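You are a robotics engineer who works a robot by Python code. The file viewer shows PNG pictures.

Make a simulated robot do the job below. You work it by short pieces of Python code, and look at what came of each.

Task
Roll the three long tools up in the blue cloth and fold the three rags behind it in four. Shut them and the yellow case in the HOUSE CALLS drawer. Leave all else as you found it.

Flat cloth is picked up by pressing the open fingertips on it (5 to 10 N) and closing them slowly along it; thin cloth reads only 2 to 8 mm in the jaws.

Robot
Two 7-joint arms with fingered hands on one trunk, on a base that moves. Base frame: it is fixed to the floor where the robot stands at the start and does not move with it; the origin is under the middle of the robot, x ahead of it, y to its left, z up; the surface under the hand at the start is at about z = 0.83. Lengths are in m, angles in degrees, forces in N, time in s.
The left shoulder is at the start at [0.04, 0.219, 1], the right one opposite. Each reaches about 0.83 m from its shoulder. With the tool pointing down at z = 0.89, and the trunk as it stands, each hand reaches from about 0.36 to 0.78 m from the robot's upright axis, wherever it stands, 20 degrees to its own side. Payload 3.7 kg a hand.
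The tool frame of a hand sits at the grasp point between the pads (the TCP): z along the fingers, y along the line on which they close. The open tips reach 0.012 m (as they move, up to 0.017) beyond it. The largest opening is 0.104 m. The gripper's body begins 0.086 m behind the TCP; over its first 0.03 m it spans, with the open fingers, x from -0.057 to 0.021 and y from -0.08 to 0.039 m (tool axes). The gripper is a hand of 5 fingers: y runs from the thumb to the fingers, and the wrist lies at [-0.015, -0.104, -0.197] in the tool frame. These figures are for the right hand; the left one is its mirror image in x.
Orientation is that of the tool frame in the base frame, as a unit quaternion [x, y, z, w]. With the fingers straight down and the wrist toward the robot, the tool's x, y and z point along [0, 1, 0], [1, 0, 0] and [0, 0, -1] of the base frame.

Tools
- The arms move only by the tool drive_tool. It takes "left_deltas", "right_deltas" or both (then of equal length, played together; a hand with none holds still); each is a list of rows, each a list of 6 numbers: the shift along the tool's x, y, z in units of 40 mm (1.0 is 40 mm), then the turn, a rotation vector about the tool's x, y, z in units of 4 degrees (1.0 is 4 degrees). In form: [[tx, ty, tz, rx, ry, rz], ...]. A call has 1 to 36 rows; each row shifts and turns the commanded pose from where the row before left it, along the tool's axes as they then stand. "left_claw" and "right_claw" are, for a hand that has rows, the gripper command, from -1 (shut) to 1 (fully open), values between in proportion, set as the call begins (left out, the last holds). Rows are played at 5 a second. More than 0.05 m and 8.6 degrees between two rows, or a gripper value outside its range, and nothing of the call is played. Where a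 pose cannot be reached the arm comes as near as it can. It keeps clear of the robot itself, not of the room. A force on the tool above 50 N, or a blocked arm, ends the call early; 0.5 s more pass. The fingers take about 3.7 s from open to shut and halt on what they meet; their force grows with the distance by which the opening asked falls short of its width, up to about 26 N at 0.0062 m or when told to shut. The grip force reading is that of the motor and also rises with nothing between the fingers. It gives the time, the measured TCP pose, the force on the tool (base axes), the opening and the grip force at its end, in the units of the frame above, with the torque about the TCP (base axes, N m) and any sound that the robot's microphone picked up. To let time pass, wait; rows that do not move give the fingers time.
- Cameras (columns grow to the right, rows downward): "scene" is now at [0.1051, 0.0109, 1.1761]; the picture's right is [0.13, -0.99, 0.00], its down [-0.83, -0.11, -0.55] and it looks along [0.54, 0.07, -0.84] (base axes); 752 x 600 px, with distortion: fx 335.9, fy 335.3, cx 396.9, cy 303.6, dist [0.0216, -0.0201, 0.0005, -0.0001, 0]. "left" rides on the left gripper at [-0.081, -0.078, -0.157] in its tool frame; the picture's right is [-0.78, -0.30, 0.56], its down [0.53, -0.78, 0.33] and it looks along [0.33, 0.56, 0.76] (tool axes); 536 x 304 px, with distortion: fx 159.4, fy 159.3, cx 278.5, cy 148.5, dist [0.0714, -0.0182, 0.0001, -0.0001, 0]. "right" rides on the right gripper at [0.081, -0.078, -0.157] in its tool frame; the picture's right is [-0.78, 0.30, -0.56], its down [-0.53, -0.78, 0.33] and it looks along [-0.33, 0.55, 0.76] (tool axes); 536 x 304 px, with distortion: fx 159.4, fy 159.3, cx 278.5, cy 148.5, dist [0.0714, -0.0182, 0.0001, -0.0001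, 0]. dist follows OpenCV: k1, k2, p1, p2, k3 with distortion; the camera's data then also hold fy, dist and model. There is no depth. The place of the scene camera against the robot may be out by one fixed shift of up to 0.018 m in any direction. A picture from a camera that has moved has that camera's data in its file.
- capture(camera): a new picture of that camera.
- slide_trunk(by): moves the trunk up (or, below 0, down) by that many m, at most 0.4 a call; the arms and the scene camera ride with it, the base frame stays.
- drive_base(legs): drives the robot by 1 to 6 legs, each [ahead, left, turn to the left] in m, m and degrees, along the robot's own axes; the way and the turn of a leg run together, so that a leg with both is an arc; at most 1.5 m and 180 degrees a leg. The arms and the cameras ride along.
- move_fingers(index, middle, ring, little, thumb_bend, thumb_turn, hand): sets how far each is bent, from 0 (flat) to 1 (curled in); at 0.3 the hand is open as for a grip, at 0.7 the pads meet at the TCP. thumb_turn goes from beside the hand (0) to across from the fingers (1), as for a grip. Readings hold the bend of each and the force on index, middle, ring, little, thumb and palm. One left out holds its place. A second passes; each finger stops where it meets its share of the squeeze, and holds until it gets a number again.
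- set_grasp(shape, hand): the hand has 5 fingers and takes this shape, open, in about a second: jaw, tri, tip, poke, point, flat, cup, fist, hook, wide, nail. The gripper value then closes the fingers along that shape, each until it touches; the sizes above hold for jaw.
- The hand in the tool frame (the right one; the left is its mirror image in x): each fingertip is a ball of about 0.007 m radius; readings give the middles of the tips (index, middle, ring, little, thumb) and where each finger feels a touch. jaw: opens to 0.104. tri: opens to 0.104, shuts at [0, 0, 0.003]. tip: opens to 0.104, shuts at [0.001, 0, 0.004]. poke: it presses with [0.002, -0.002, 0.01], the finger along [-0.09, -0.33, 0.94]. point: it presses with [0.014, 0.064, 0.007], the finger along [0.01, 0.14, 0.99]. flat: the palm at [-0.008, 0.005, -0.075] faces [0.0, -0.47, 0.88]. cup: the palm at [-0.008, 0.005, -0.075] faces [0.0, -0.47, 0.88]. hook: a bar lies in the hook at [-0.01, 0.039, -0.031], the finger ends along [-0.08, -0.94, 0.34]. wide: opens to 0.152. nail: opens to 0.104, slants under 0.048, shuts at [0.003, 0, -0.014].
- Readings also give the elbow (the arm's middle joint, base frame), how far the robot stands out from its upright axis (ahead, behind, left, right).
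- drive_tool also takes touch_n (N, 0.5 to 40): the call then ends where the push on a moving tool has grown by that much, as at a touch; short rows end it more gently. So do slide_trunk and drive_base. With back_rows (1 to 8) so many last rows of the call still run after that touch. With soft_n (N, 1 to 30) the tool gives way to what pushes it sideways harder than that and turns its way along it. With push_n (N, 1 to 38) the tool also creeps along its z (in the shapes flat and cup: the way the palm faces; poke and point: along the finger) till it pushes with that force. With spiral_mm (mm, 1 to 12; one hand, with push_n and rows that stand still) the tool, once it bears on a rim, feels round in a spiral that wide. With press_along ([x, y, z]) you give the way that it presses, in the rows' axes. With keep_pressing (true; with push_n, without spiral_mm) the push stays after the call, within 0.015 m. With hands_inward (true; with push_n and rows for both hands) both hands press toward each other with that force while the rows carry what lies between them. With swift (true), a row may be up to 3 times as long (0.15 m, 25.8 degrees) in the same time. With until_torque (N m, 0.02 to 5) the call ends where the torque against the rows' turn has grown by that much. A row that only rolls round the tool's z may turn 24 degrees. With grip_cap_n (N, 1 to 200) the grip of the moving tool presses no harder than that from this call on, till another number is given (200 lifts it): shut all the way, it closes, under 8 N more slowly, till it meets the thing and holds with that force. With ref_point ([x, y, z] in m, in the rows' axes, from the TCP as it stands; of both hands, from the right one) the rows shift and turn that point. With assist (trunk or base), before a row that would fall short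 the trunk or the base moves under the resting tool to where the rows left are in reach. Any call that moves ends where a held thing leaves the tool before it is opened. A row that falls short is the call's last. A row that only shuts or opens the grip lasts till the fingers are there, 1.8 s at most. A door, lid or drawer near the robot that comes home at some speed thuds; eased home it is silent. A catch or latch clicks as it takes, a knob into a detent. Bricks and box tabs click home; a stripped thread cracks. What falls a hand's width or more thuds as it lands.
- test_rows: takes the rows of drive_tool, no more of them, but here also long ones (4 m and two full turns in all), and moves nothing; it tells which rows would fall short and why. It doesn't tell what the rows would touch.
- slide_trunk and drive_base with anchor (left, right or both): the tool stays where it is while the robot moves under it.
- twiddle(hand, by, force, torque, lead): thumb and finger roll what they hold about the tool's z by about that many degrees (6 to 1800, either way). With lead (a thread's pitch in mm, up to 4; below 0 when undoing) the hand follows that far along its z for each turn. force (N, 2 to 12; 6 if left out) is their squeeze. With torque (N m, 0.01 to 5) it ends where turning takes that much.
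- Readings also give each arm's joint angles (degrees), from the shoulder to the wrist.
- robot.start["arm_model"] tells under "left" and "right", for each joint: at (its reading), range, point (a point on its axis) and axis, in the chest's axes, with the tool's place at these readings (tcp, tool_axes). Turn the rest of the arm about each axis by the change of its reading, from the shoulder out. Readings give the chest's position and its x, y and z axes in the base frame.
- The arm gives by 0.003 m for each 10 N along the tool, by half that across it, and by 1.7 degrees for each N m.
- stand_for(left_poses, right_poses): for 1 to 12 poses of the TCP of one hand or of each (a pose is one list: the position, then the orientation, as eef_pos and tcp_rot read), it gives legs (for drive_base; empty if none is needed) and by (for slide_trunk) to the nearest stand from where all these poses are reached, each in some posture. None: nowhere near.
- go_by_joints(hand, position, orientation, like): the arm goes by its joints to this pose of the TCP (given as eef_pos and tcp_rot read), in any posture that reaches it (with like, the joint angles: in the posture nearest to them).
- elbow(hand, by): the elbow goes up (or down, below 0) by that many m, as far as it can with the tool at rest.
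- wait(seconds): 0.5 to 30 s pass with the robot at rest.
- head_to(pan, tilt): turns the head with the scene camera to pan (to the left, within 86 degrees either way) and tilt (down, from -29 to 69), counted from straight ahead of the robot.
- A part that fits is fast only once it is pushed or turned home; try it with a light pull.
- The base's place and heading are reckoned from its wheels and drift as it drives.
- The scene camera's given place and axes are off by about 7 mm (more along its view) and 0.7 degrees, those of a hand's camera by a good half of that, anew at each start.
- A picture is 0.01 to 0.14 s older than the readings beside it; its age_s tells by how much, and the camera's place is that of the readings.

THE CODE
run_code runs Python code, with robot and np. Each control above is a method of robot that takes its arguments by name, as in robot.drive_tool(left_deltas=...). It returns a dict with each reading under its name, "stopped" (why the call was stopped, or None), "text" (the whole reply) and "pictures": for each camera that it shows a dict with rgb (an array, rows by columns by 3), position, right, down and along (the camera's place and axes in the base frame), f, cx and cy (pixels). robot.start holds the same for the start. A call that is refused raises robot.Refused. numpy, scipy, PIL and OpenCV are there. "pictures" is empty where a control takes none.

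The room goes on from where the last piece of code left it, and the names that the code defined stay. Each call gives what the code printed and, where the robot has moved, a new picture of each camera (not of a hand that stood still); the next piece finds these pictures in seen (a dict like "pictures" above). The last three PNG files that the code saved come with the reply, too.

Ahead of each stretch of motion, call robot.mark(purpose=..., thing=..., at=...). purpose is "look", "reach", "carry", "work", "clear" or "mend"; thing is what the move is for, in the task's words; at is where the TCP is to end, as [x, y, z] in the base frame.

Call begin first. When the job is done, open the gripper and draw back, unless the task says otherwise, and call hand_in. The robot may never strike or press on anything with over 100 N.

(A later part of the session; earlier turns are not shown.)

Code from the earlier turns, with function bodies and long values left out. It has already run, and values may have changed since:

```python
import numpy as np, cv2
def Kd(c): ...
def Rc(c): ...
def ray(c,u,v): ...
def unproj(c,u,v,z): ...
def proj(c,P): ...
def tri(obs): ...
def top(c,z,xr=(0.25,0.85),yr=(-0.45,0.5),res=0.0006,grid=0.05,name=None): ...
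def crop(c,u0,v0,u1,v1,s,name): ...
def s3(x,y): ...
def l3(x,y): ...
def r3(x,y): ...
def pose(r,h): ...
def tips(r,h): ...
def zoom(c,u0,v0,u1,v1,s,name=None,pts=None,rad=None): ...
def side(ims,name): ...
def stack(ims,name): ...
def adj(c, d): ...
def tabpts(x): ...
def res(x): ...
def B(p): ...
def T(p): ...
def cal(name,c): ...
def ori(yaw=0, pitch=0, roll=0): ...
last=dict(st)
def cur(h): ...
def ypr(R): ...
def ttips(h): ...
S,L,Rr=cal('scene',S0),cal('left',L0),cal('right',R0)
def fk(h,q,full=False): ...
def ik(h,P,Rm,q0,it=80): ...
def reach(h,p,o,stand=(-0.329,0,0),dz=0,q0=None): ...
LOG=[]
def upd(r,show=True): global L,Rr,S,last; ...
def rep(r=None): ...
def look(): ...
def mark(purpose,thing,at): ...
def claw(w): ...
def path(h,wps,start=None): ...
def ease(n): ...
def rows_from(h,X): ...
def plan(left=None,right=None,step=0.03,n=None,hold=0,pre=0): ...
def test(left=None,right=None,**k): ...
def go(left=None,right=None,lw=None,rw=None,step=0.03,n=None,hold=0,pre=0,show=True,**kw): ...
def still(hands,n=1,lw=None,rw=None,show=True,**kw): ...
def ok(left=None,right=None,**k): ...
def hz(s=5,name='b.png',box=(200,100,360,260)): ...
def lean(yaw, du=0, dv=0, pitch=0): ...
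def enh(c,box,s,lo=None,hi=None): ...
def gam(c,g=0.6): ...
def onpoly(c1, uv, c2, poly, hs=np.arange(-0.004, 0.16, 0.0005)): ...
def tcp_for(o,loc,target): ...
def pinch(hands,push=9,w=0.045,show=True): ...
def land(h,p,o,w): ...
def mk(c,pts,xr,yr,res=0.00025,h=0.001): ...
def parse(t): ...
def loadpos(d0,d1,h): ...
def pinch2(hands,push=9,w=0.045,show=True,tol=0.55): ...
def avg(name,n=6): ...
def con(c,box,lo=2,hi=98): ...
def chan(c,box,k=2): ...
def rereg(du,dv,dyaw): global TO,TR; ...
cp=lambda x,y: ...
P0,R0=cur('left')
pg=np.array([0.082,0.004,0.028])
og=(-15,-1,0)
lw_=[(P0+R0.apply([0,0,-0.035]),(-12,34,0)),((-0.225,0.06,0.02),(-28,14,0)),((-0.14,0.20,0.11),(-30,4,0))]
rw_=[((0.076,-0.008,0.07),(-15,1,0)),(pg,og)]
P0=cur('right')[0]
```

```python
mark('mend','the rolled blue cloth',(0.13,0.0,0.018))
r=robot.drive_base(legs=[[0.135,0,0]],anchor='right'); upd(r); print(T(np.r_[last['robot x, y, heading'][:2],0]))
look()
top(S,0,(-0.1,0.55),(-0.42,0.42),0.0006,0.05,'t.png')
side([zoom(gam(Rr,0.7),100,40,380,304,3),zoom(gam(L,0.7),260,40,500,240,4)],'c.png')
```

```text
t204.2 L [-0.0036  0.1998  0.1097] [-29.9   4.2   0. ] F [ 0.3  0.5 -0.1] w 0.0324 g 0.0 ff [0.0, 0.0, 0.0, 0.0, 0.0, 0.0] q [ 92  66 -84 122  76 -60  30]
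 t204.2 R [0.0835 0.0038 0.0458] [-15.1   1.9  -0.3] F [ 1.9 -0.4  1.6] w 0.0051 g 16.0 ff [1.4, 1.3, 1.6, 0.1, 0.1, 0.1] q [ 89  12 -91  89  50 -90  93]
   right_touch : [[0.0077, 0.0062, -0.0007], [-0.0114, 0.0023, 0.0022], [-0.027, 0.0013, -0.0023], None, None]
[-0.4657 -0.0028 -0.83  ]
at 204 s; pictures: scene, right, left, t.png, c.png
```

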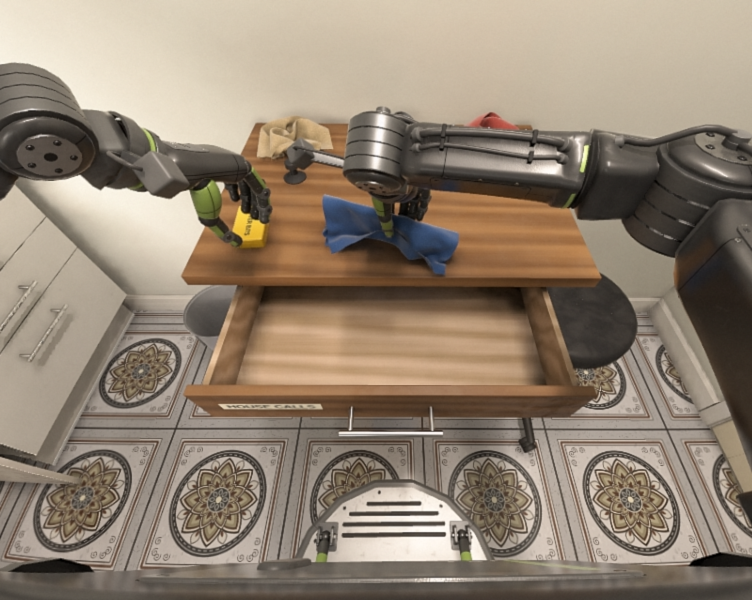

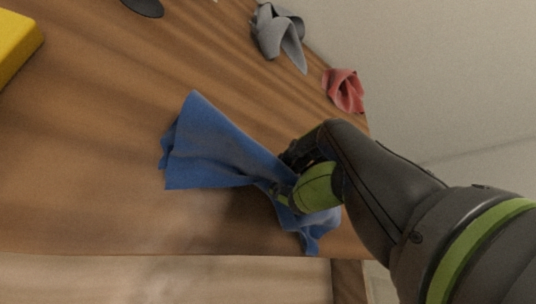

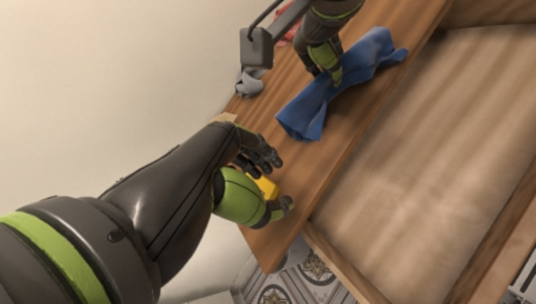

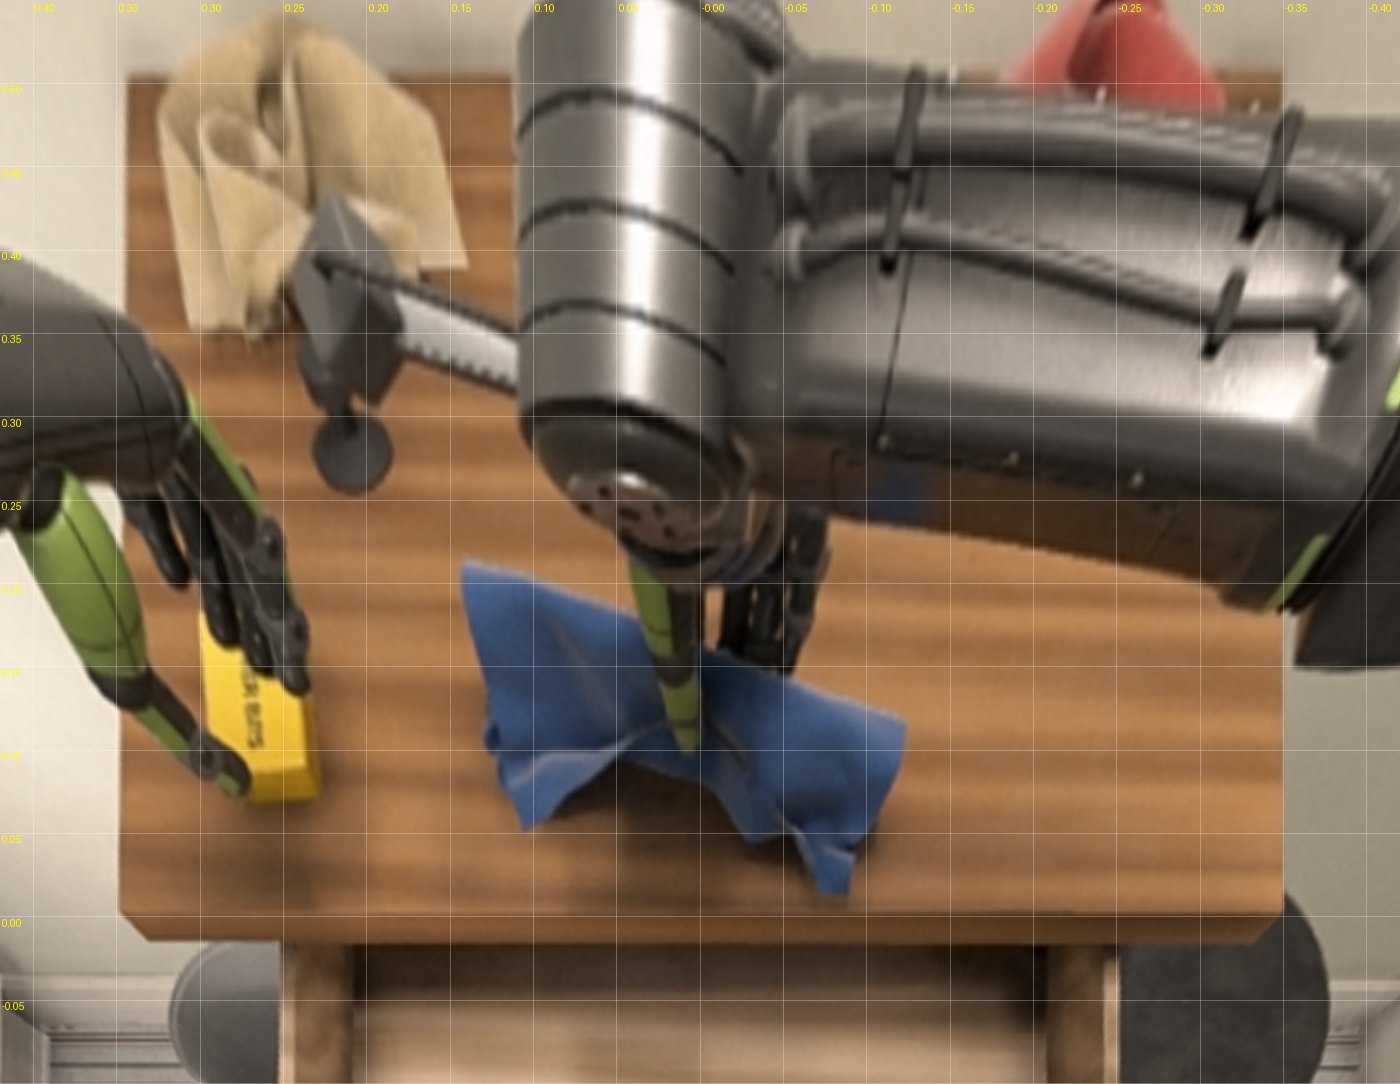

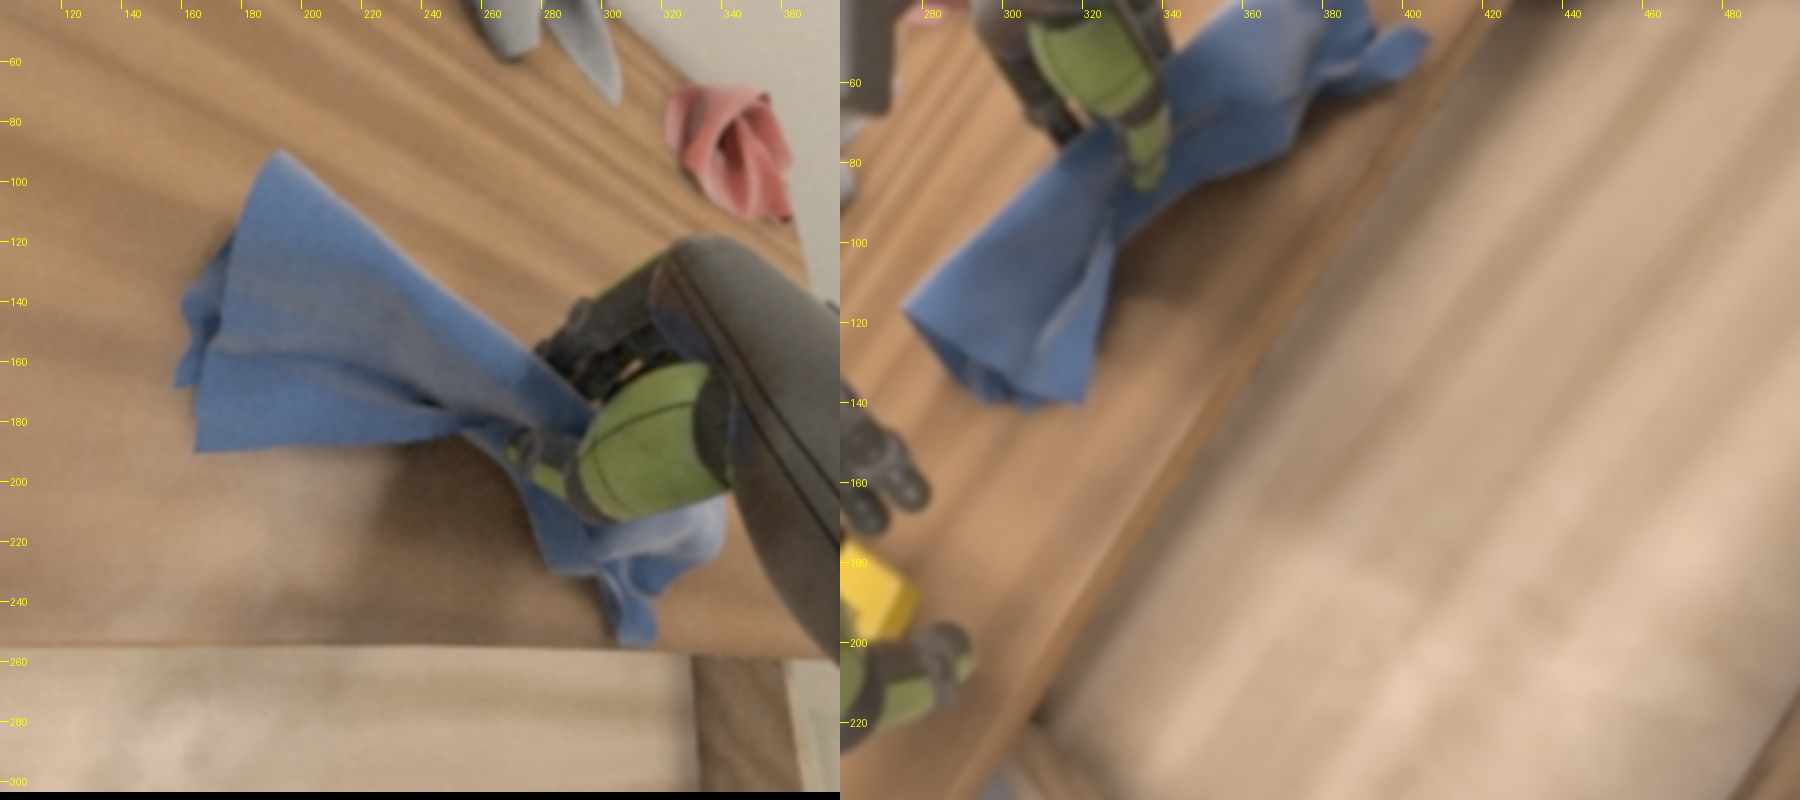

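```python
rereg(0.003,0,0)
go(None,[((0.105,0.003,0.040),(-6,1,0)),((0.125,0.003,0.028),(1,0,0))],step=0.012)
go(None,[((0.127,0.003,0.018),None)],n=3,touch_n=2.5)
still(('right',),n=1,rw=0.056,grip_cap_n=200)
look()
side([zoom(gam(Rr,0.7),100,40,380,304,3),zoom(gam(L,0.7),230,0,470,200,4)],'c.png')
zoom(gam(S,0.7),305,180,480,290,8,'z.png')
```

```text
t209.7 L [-0.0067  0.1999  0.1098] [-29.9   4.3  -0. ] F [ 0.3  0.5 -0.1] w 0.0324 g 0.0 ff [0.0, 0.0, 0.0, 0.0, 0.1, 0.0] q [ 92  66 -84 122  76 -60  30]
 t209.7 R [0.1254 0.0034 0.0286] [0.9 0.2 0.1] F [ 0.1 -0.2  0.1] w 0.0008 g 10.6 ff [1.4, 1.2, 0.5, 0.1, 0.0, 0.0] q [ 87  14 -91  80  52 -74  71]
   right_touch : [[0.0066, 0.005, 0.0002], [-0.0073, 0.002, 0.0016], [-0.0263, -0.0008, 0.0007], None, None]
   right joints allow a turn about the tool's z of : [70.0, -100.0]
STOPPED: stopped in row 2 (right hand): the force on the tool changed by as much as was asked; the commanded pose now lies on the row's line, as far along as the tool got
 t210.7 L [-0.0065  0.1997  0.1095] [-29.9   4.3  -0.1] F [0.5 0.4 0. ] w 0.0324 g 0.1 ff [0.0, 0.0, 0.0, 0.0, 0.0, 0.0] q [ 92  66 -84 122  76 -60  30]
 t210.7 R [0.1252 0.0037 0.0277] [0.9 0.2 0.1] F [ 0.  -0.1  0.9] w 0.0016 g 13.4 ff [1.7, 1.3, 0.6, 0.0, 0.1, 0.0] q [ 86  14 -90  80  52 -74  71]
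   right_touch : [[0.0072, 0.005, 0.0011], [-0.01, 0.0016, 0.0025], [-0.0256, -0.0004, 0.0007], None, None]
   right joints allow a turn about the tool's z of : [70.0, -100.0]
   stopped in row 2 (right hand) : the force on the tool changed by as much as was asked; the commanded pose now lies on the row's line, as far along as the tool got
 t211.9 L [-0.0067  0.1999  0.1098] [-29.9   4.2   0. ] F [0.5 0.3 0.2] w 0.0324 g 0.0 ff [0.1, 0.1, 0.1, 0.1, 0.0, 0.0] q [ 92  66 -84 122  76 -60  30]
 t211.9 R [0.1252 0.0035 0.0276] [0.7 0.2 0.1] F [ 0.2  0.  -0.1] w 0.0559 g 0.0 ff [0.0, 0.1, 0.1, 0.0, 0.1, 0.0] q [ 86  14 -90  80  52 -74  71]
   left_mean force : [0.44, 0.24, 0.14]
   right_mean force : [0.25, 0.06, 0.07]
   right joints allow a turn about the tool's z of : [70.0, -100.0]
at 212 s; pictures: scene, right, c.png, z.png
```

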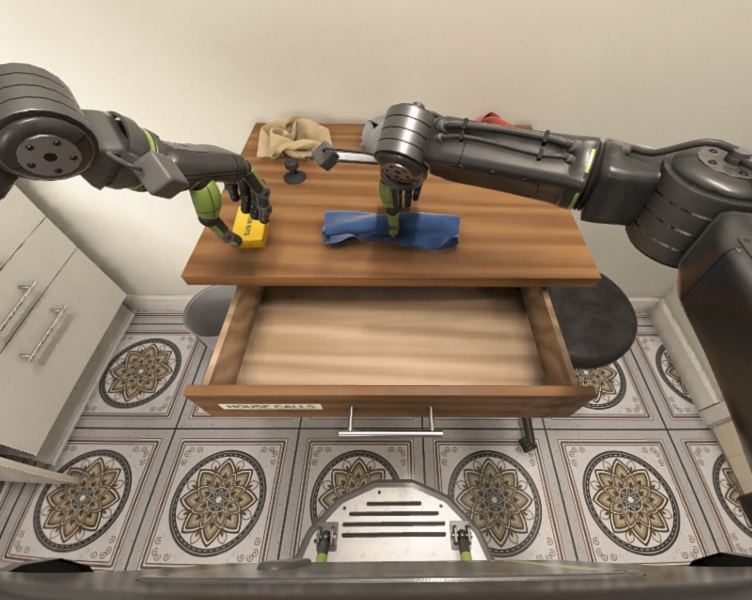

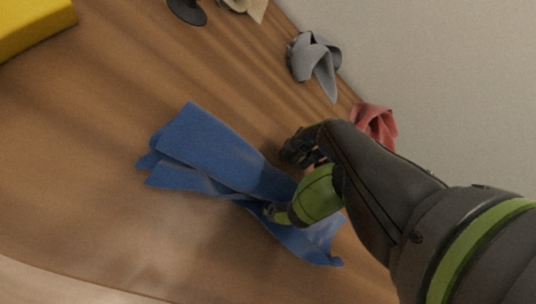

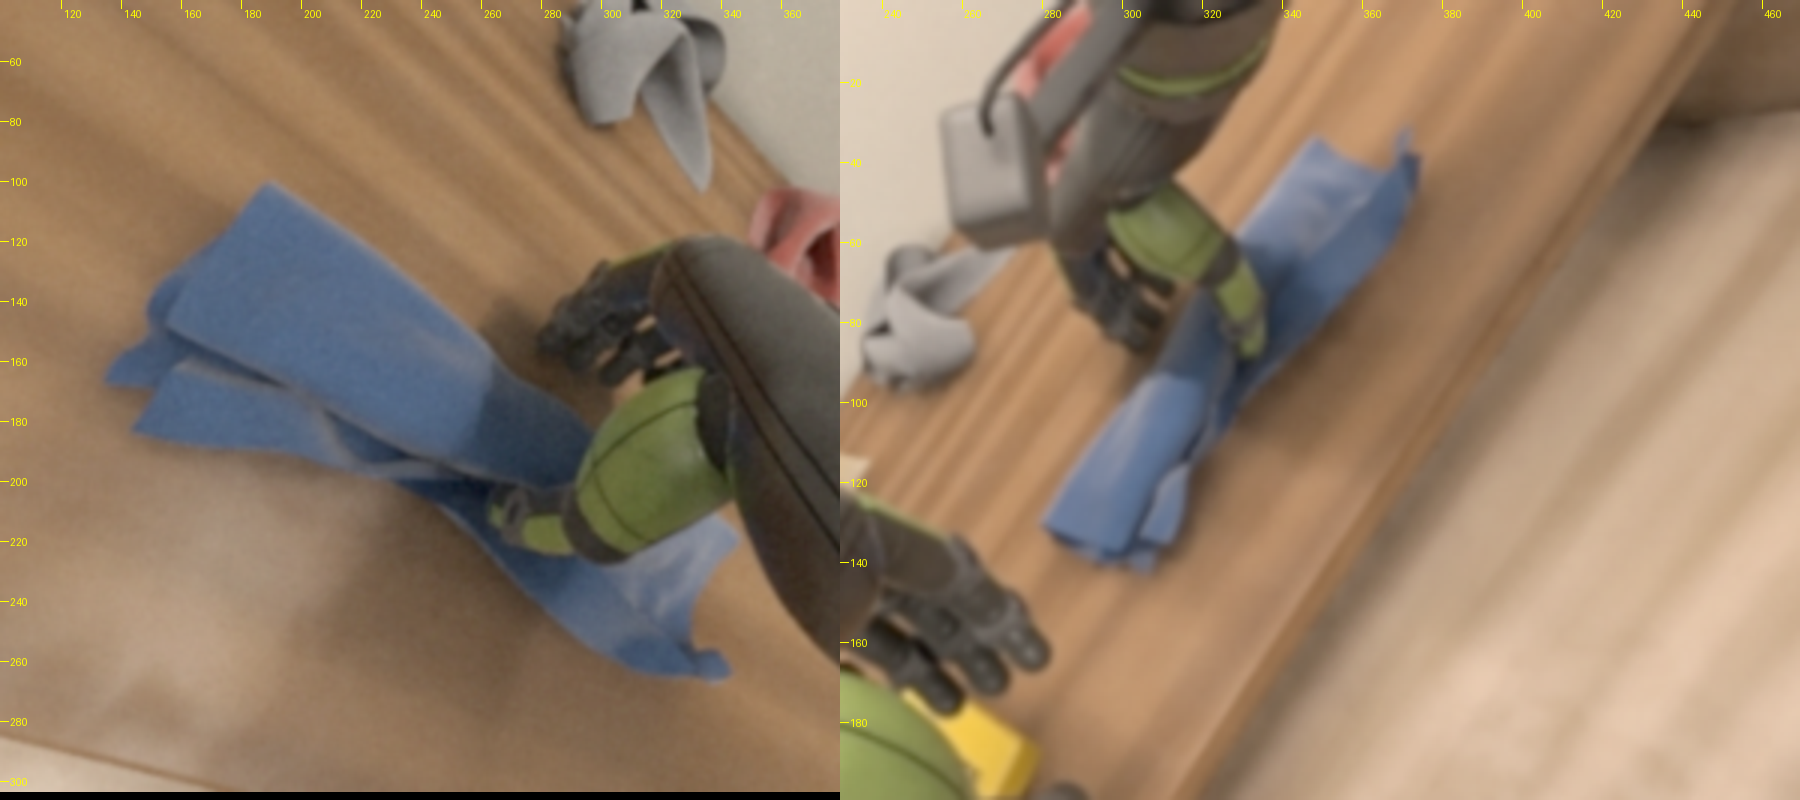

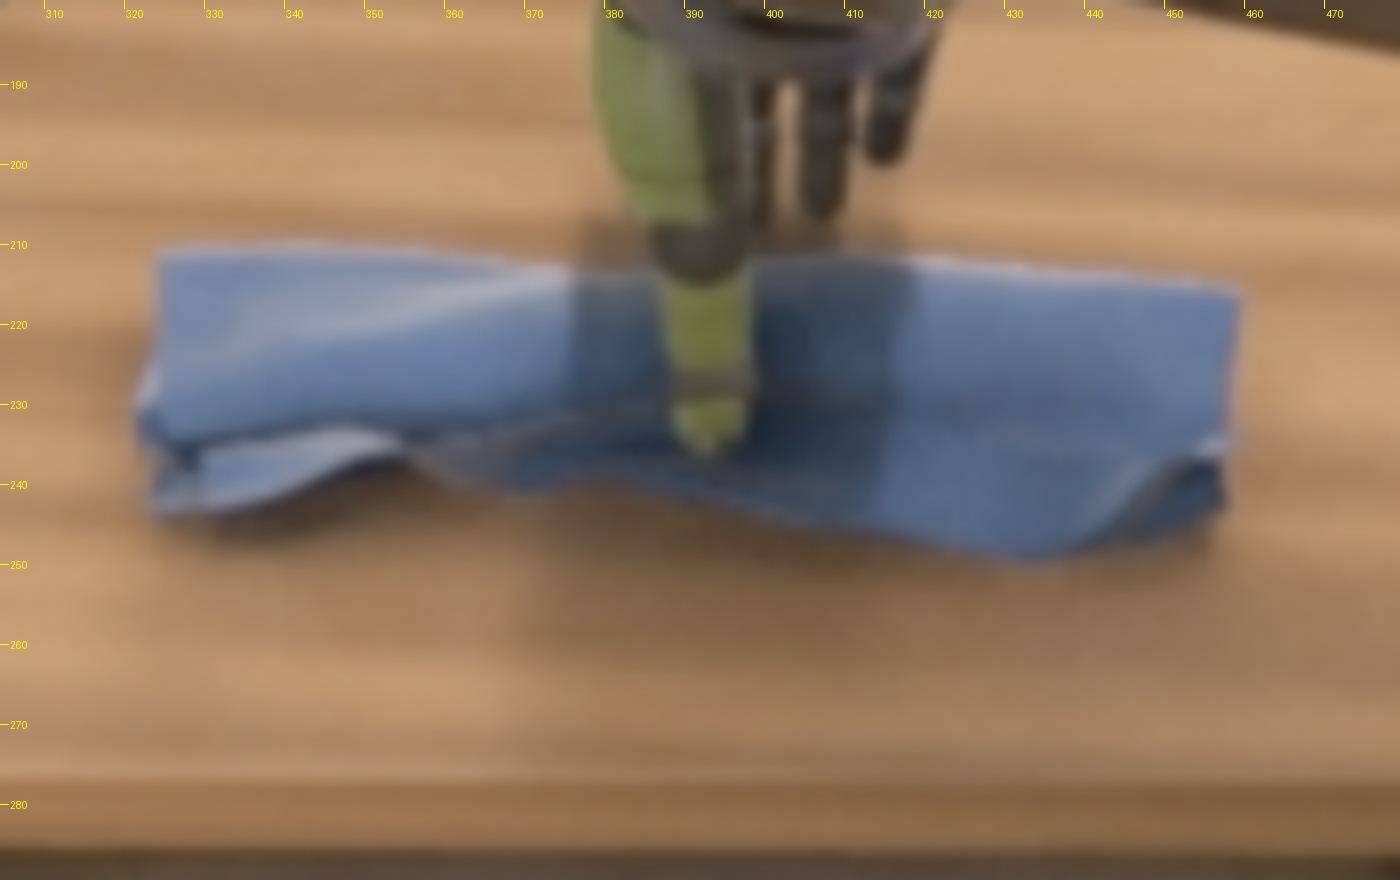

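```python
mark('mend','outer corners of the blue cloth',(0.09,0.125,0.075))
lw_=[((0.075,0.15,0.085),(-25,8,0))]
rw_=[((0.123,-0.005,0.075),None),((0.08,-0.135,0.09),(20,8,0))]
if ok(lw_,rw_,step=0.035): go(lw_,rw_,lw=0.03,rw=0.03,step=0.035)
look()
side([zoom(gam(L,0.7),250,40,500,260,4),zoom(gam(Rr,0.7),110,40,330,260,4)],'c.png')
zoom(gam(S,0.7),305,190,480,270,8,'z.png')
top(S,0.012,(0.02,0.22),(-0.17,0.17),0.00025,0.02,'t.png')
```

```text
t214.9 L [0.0746 0.1505 0.0852] [-25.1   7.8   0.1] F [0.4 0.4 0. ] w 0.0292 g 0.1 ff [0.1, 0.0, 0.1, 0.1, 0.0, 0.0] q [ 88  51 -85 108  63 -56  39]
 t214.9 R [ 0.0807 -0.1365  0.0899] [20.1  8.  -0.1] F [ 0.2  0.3 -0.1] w 0.0289 g 0.1 ff [0.0, 0.0, 0.1, 0.1, 0.0, 0.0] q [ 89  47 -85 108  58 -60  48]
   left joints allow a turn about the tool's z of : [180.0, -150.0]
   right joints allow a turn about the tool's z of : [150.0, -180.0]
at 215 s; pictures: scene, right, left, c.png, z.png, t.png
```

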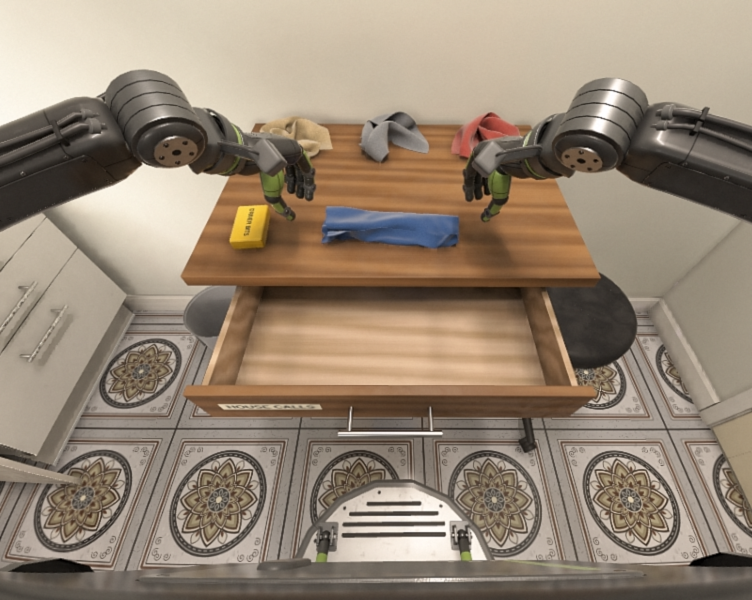

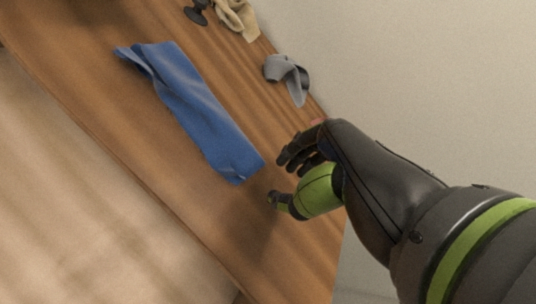

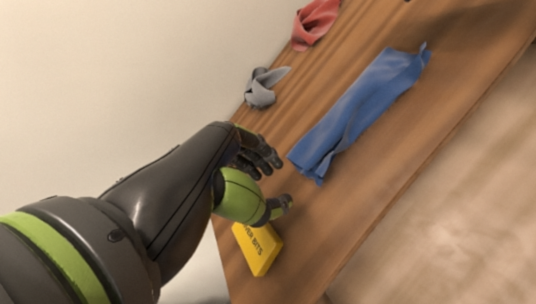

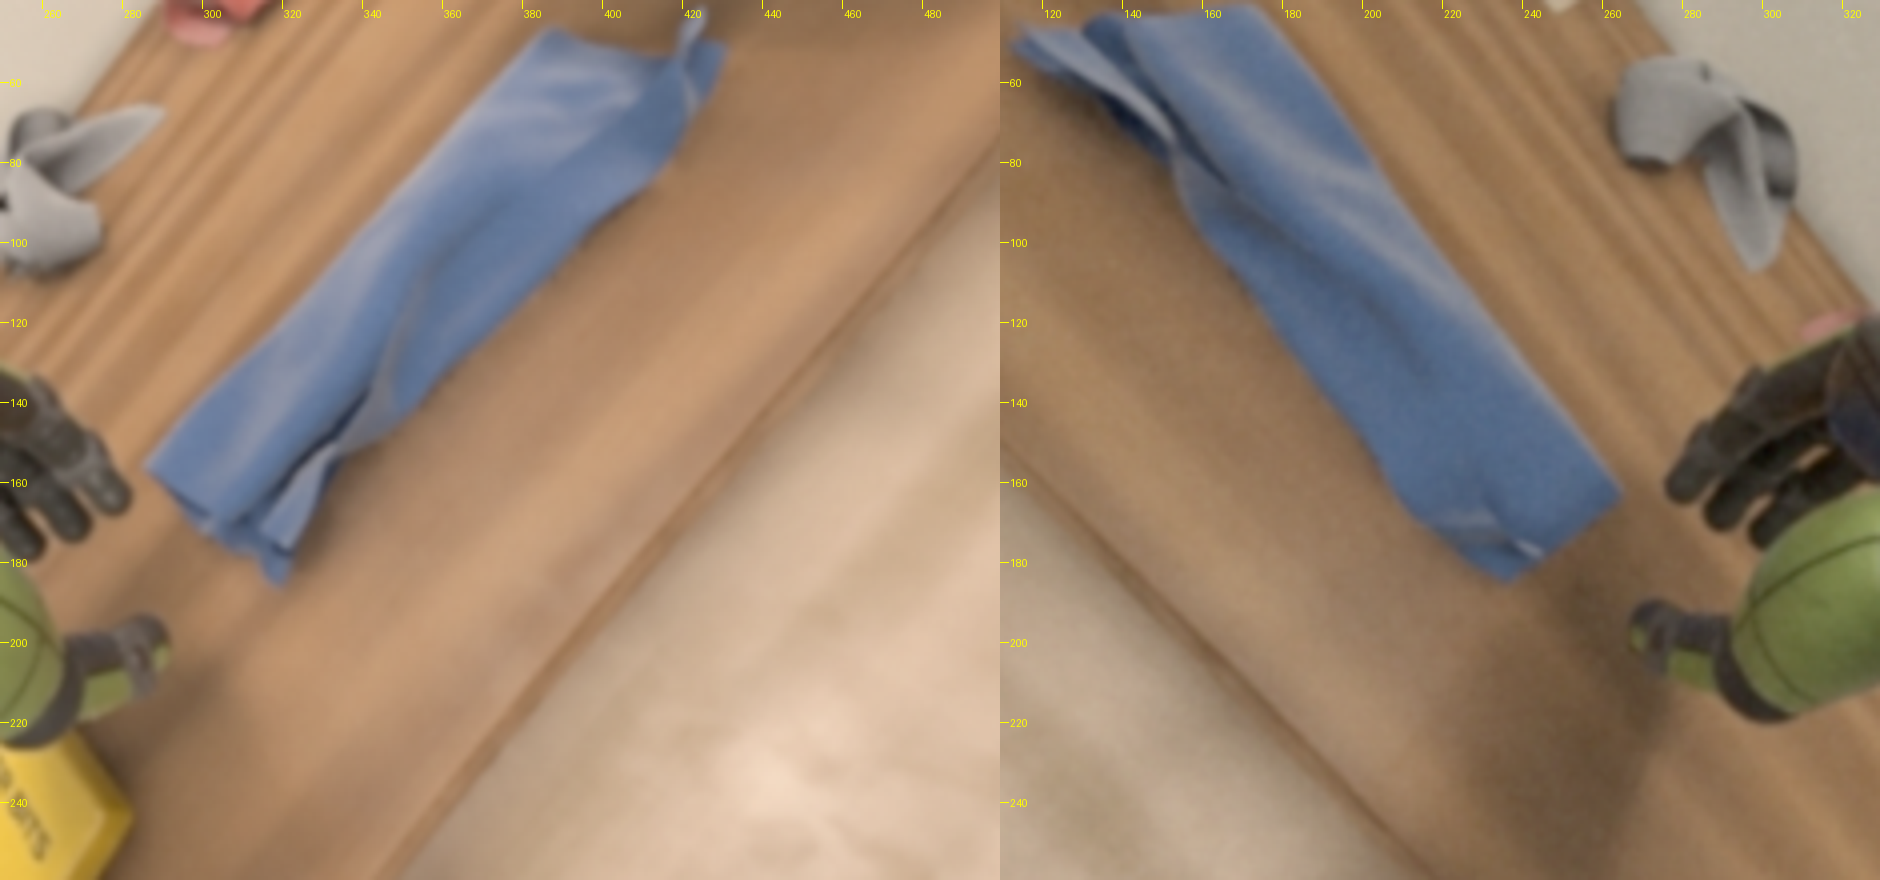

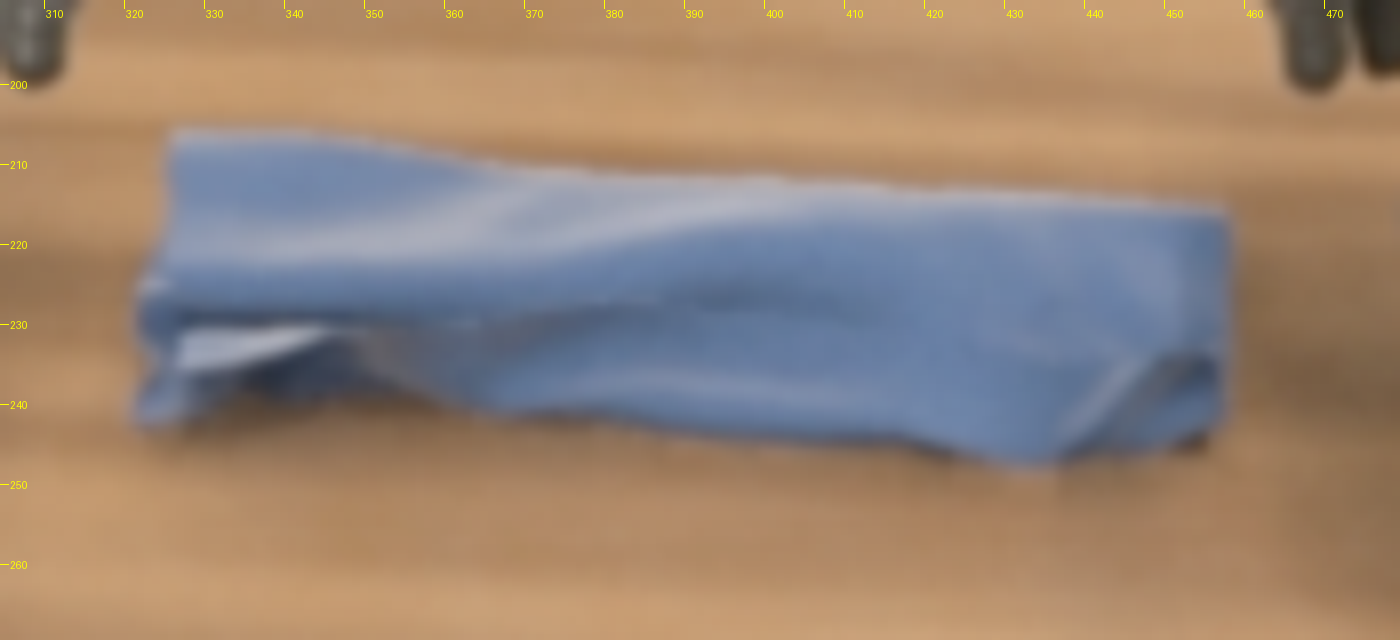

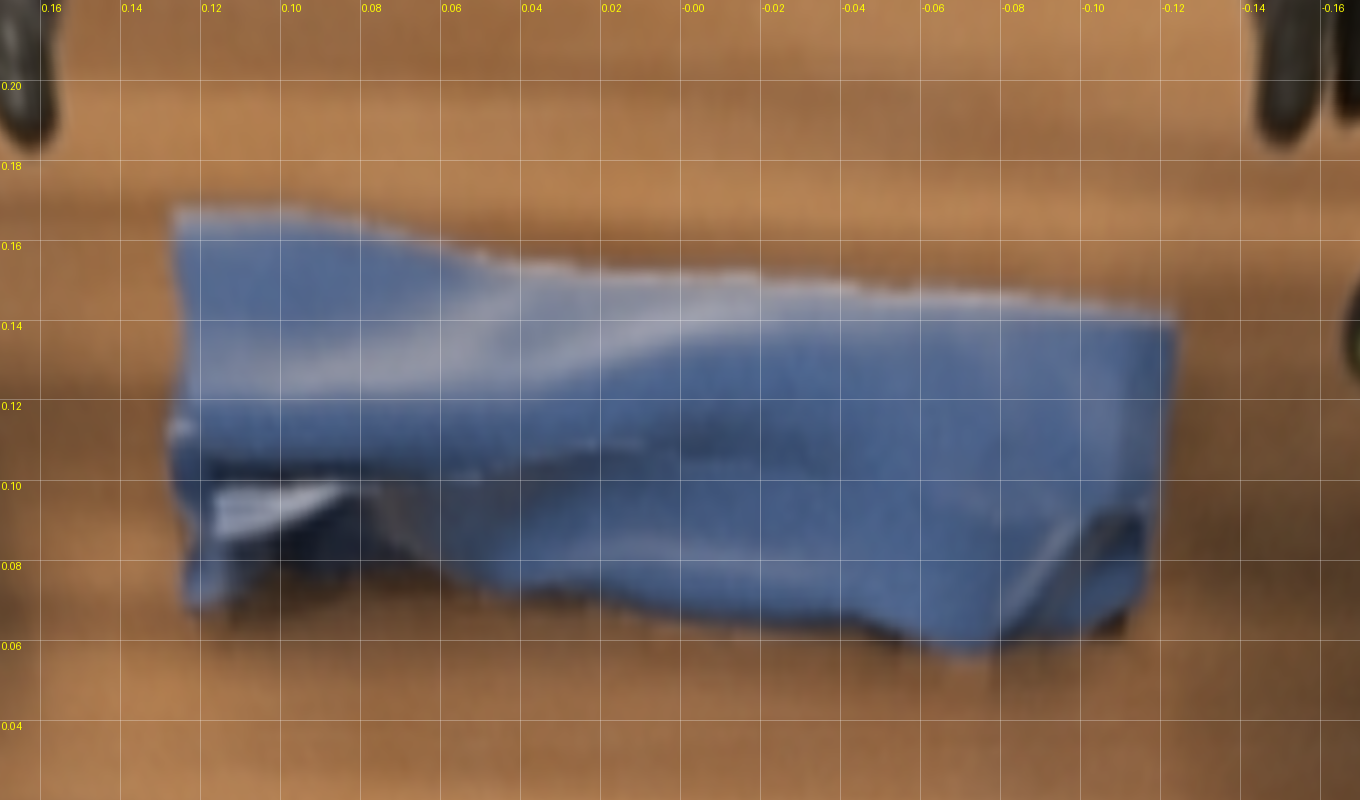

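```python
S_i,L_i,R_i=S,L,Rr
side([zoom(gam(L,0.6),295,130,360,195,9),zoom(gam(Rr,0.6),105,35,170,100,9),zoom(gam(S,0.6),315,215,365,255,10)],'c.png')
side([zoom(gam(L,0.6),385,25,445,95,8),zoom(gam(Rr,0.6),200,140,270,195,9),zoom(gam(S,0.6),420,215,470,255,10)],'d.png')
```

```text
at 215 s; pictures: c.png, d.png
```

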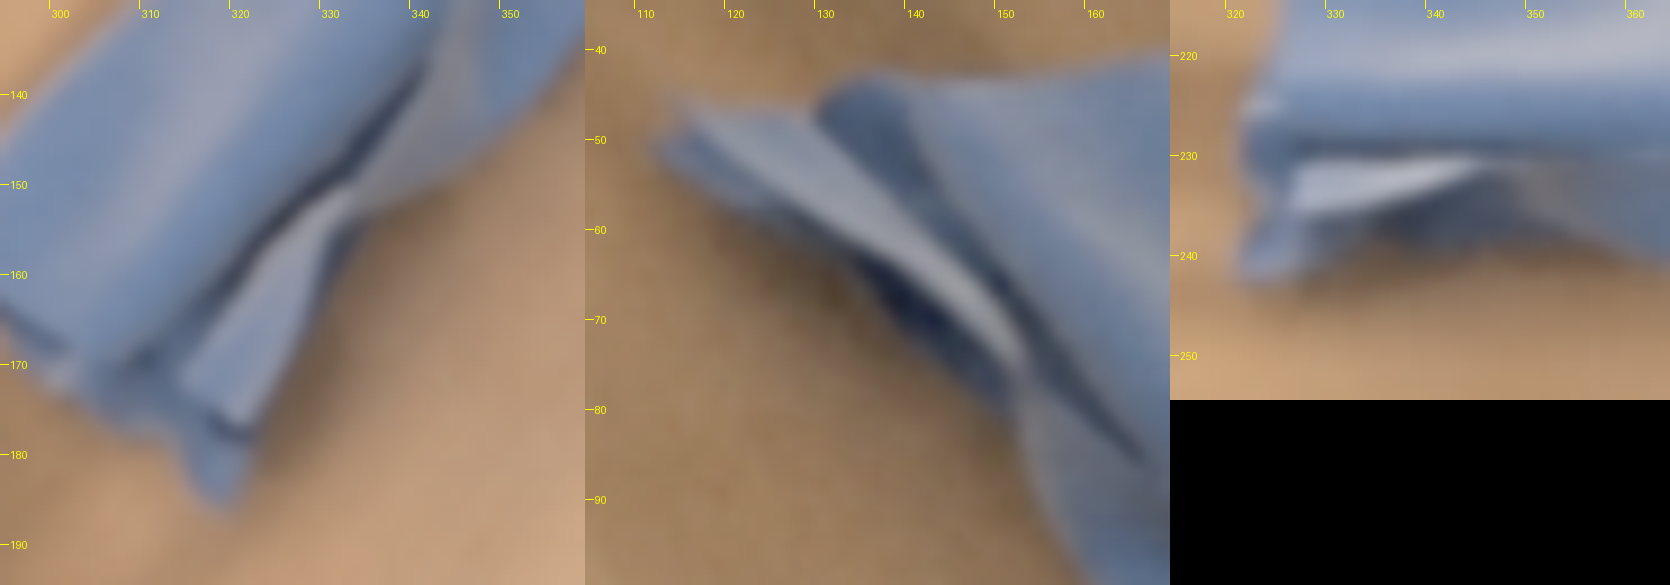

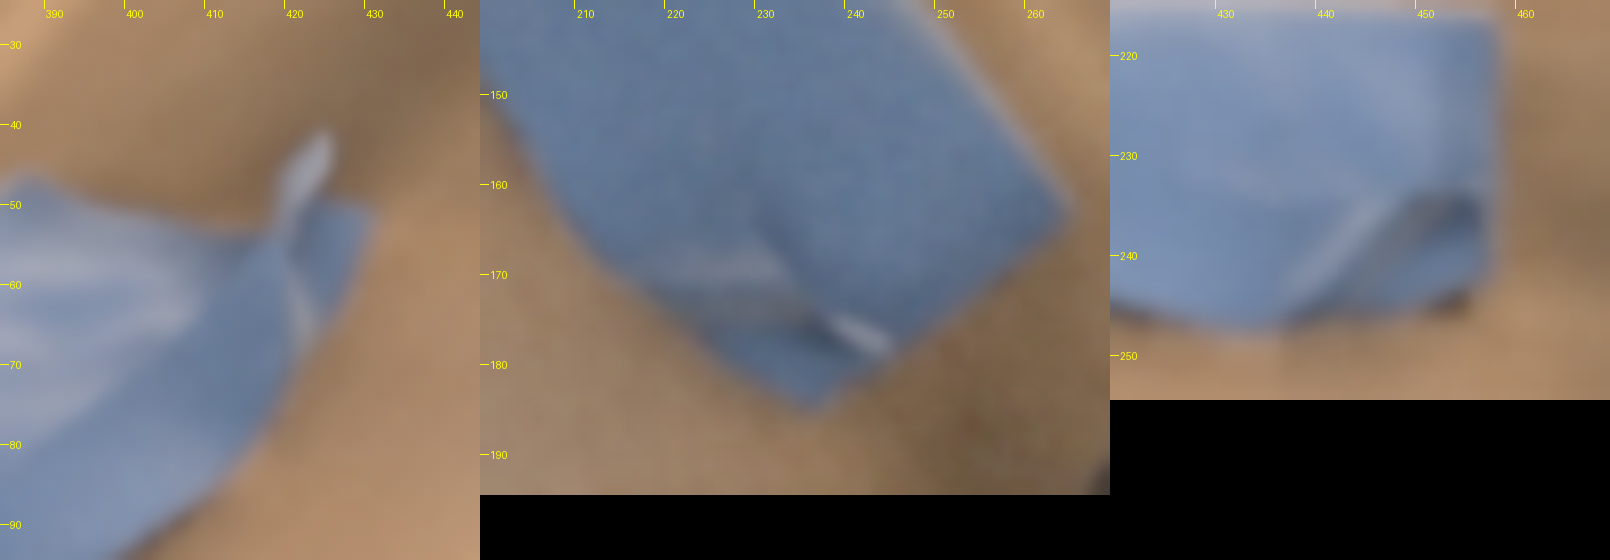

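```python
print('L corner',tri([(S,326.5,236),(L,322.5,177),(Rr,115,46.5)]))
print('L root',tri([(S,327,230.5),(L,314.5,171.5),(Rr,129.5,47)]))
print('L edge mid',tri([(S,348,231),(L,333,151),(Rr,153,74)]))
print('L lower tip',tri([(S,322,242),(L,320,186.5),(Rr,112,51)]))
print('far left',tri([(S,325.5,205.5),(L,286,155.5),(Rr,172,41)]))
print('R tip',tri([(S,456,234),(L,425.5,41),(Rr,245,178.5)]))
print('R lower',tri([(S,457.5,242.5),(L,431.5,51),(Rr,236,185.5)]))
print('R far',tri([(S,458,215.5),(L,388,46.5),(Rr,265,163)]))
print('R edge',tri([(S,436,247),(L,417,80),(Rr,213,168.5)]))
print('R bend',tri([(S,447,235),(L,419.5,55),(Rr,235,171)]))
```

```text
L corner (array([0.0724, 0.1137, 0.025 ]), [0.0013, 0.0056, 0.0066])
L root (array([0.0888, 0.1148, 0.0228]), [0.0012, 0.0051, 0.0063])
L edge mid (array([0.0879, 0.0752, 0.0213]), [0.0023, 0.0061, 0.0062])
L lower tip (array([0.0764, 0.1262, 0.0062]), [0.0019, 0.0056, 0.006])
far left (array([0.1543, 0.1239, 0.0237]), [0.0006, 0.0049, 0.0052])
R tip (array([ 0.0795, -0.1134,  0.0254]), [0.0023, 0.0037, 0.0052])
R lower (array([ 0.0724, -0.1149,  0.0094]), [0.0013, 0.0036, 0.0038])
R far (array([ 0.1348, -0.1217,  0.0162]), [0.0017, 0.0061, 0.005])
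R edge (array([ 0.0669, -0.0751,  0.0027]), [0.0033, 0.0053, 0.0051])
R bend (array([ 0.0774, -0.0964,  0.0224]), [0.0001, 0.0056, 0.0055])
at 215 s; pictures: none, as the robot has not moved
```

```python
def own(c,u,v,P):
    o,r=ray(c,u,v); return o+r*((np.array(P)-o)@r)
print(own(L,322.5,177,(0.0724,0.1137,0.025)),own(L,314.5,171.5,(0.0888,0.1148,0.0228)),own(L,333,151,(0.0879,0.0752,0.0213)))
print(own(Rr,245,178.5,(0.0795,-0.1134,0.0254)),own(Rr,235,171,(0.0774,-0.0964,0.0224)),own(Rr,236,185.5,(0.0724,-0.1149,0.0094)))
print(tri([(S,326.5,236),(L,322.5,177)]),tri([(S,456,234),(Rr,245,178.5)]))
```

```text
[0.0676 0.114  0.0223] [0.0845 0.1148 0.0201] [0.0827 0.0738 0.0184]
[ 0.0839 -0.1142  0.0282] [ 0.0821 -0.0966  0.0252] [ 0.0757 -0.1138  0.011 ]
(array([0.0643, 0.1127, 0.03  ]), [0.0016, 0.0016]) (array([ 0.0968, -0.1165,  0.007 ]), [0.0001, 0.0001])
at 215 s; pictures: none, as the robot has not moved
```

```python
ol=(-14,24,0);orr=(14,10,0)
pl=np.array([0.078,0.104,0.024]);pr=np.array([0.083,-0.105,0.027])
lw_=[(pl+ori(*ol).apply([0,0,-0.03]),ol),(pl,ol)]
rw_=[(pr+ori(*orr).apply([0,0,-0.03]),orr),(pr,orr)]
mark('mend','outer corners of the blue cloth',pl)
if ok(lw_,rw_,step=0.02): go(lw_,rw_,lw=0.028,rw=0.026,step=0.02)
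look()
side([zoom(gam(L,0.6),240,130,340,220,8),zoom(gam(Rr,0.6),220,130,320,220,8)],'c.png')
side([zoom(gam(Rr,0.6),130,0,230,90,8),zoom(gam(L,0.6),370,0,470,90,8)],'d.png')
zoom(gam(S,0.7),305,190,480,270,8,'z.png')
```

```text
t217.2 L [0.0788 0.1033 0.0237] [-13.9  24.4  -0.1] F [0.4 0.3 0.2] w 0.0278 g 0.1 ff [0.0, 0.1, 0.0, 0.0, 0.0, 0.0] q [ 72  45 -87 116  16 -60  76]
 t217.2 R [ 0.083  -0.105   0.0273] [14.3 10.   0.3] F [ 0.2  0.2 -0.1] w 0.0262 g 0.1 ff [0.0, 0.1, 0.0, 0.1, 0.0, 0.0] q [ 82  42 -89 108  41 -61  64]
   left joints allow a turn about the tool's z of : [50.0, -110.0]
   right joints allow a turn about the tool's z of : [130.0, -190.0]
at 217 s; pictures: scene, right, left, c.png, d.png, z.png
```

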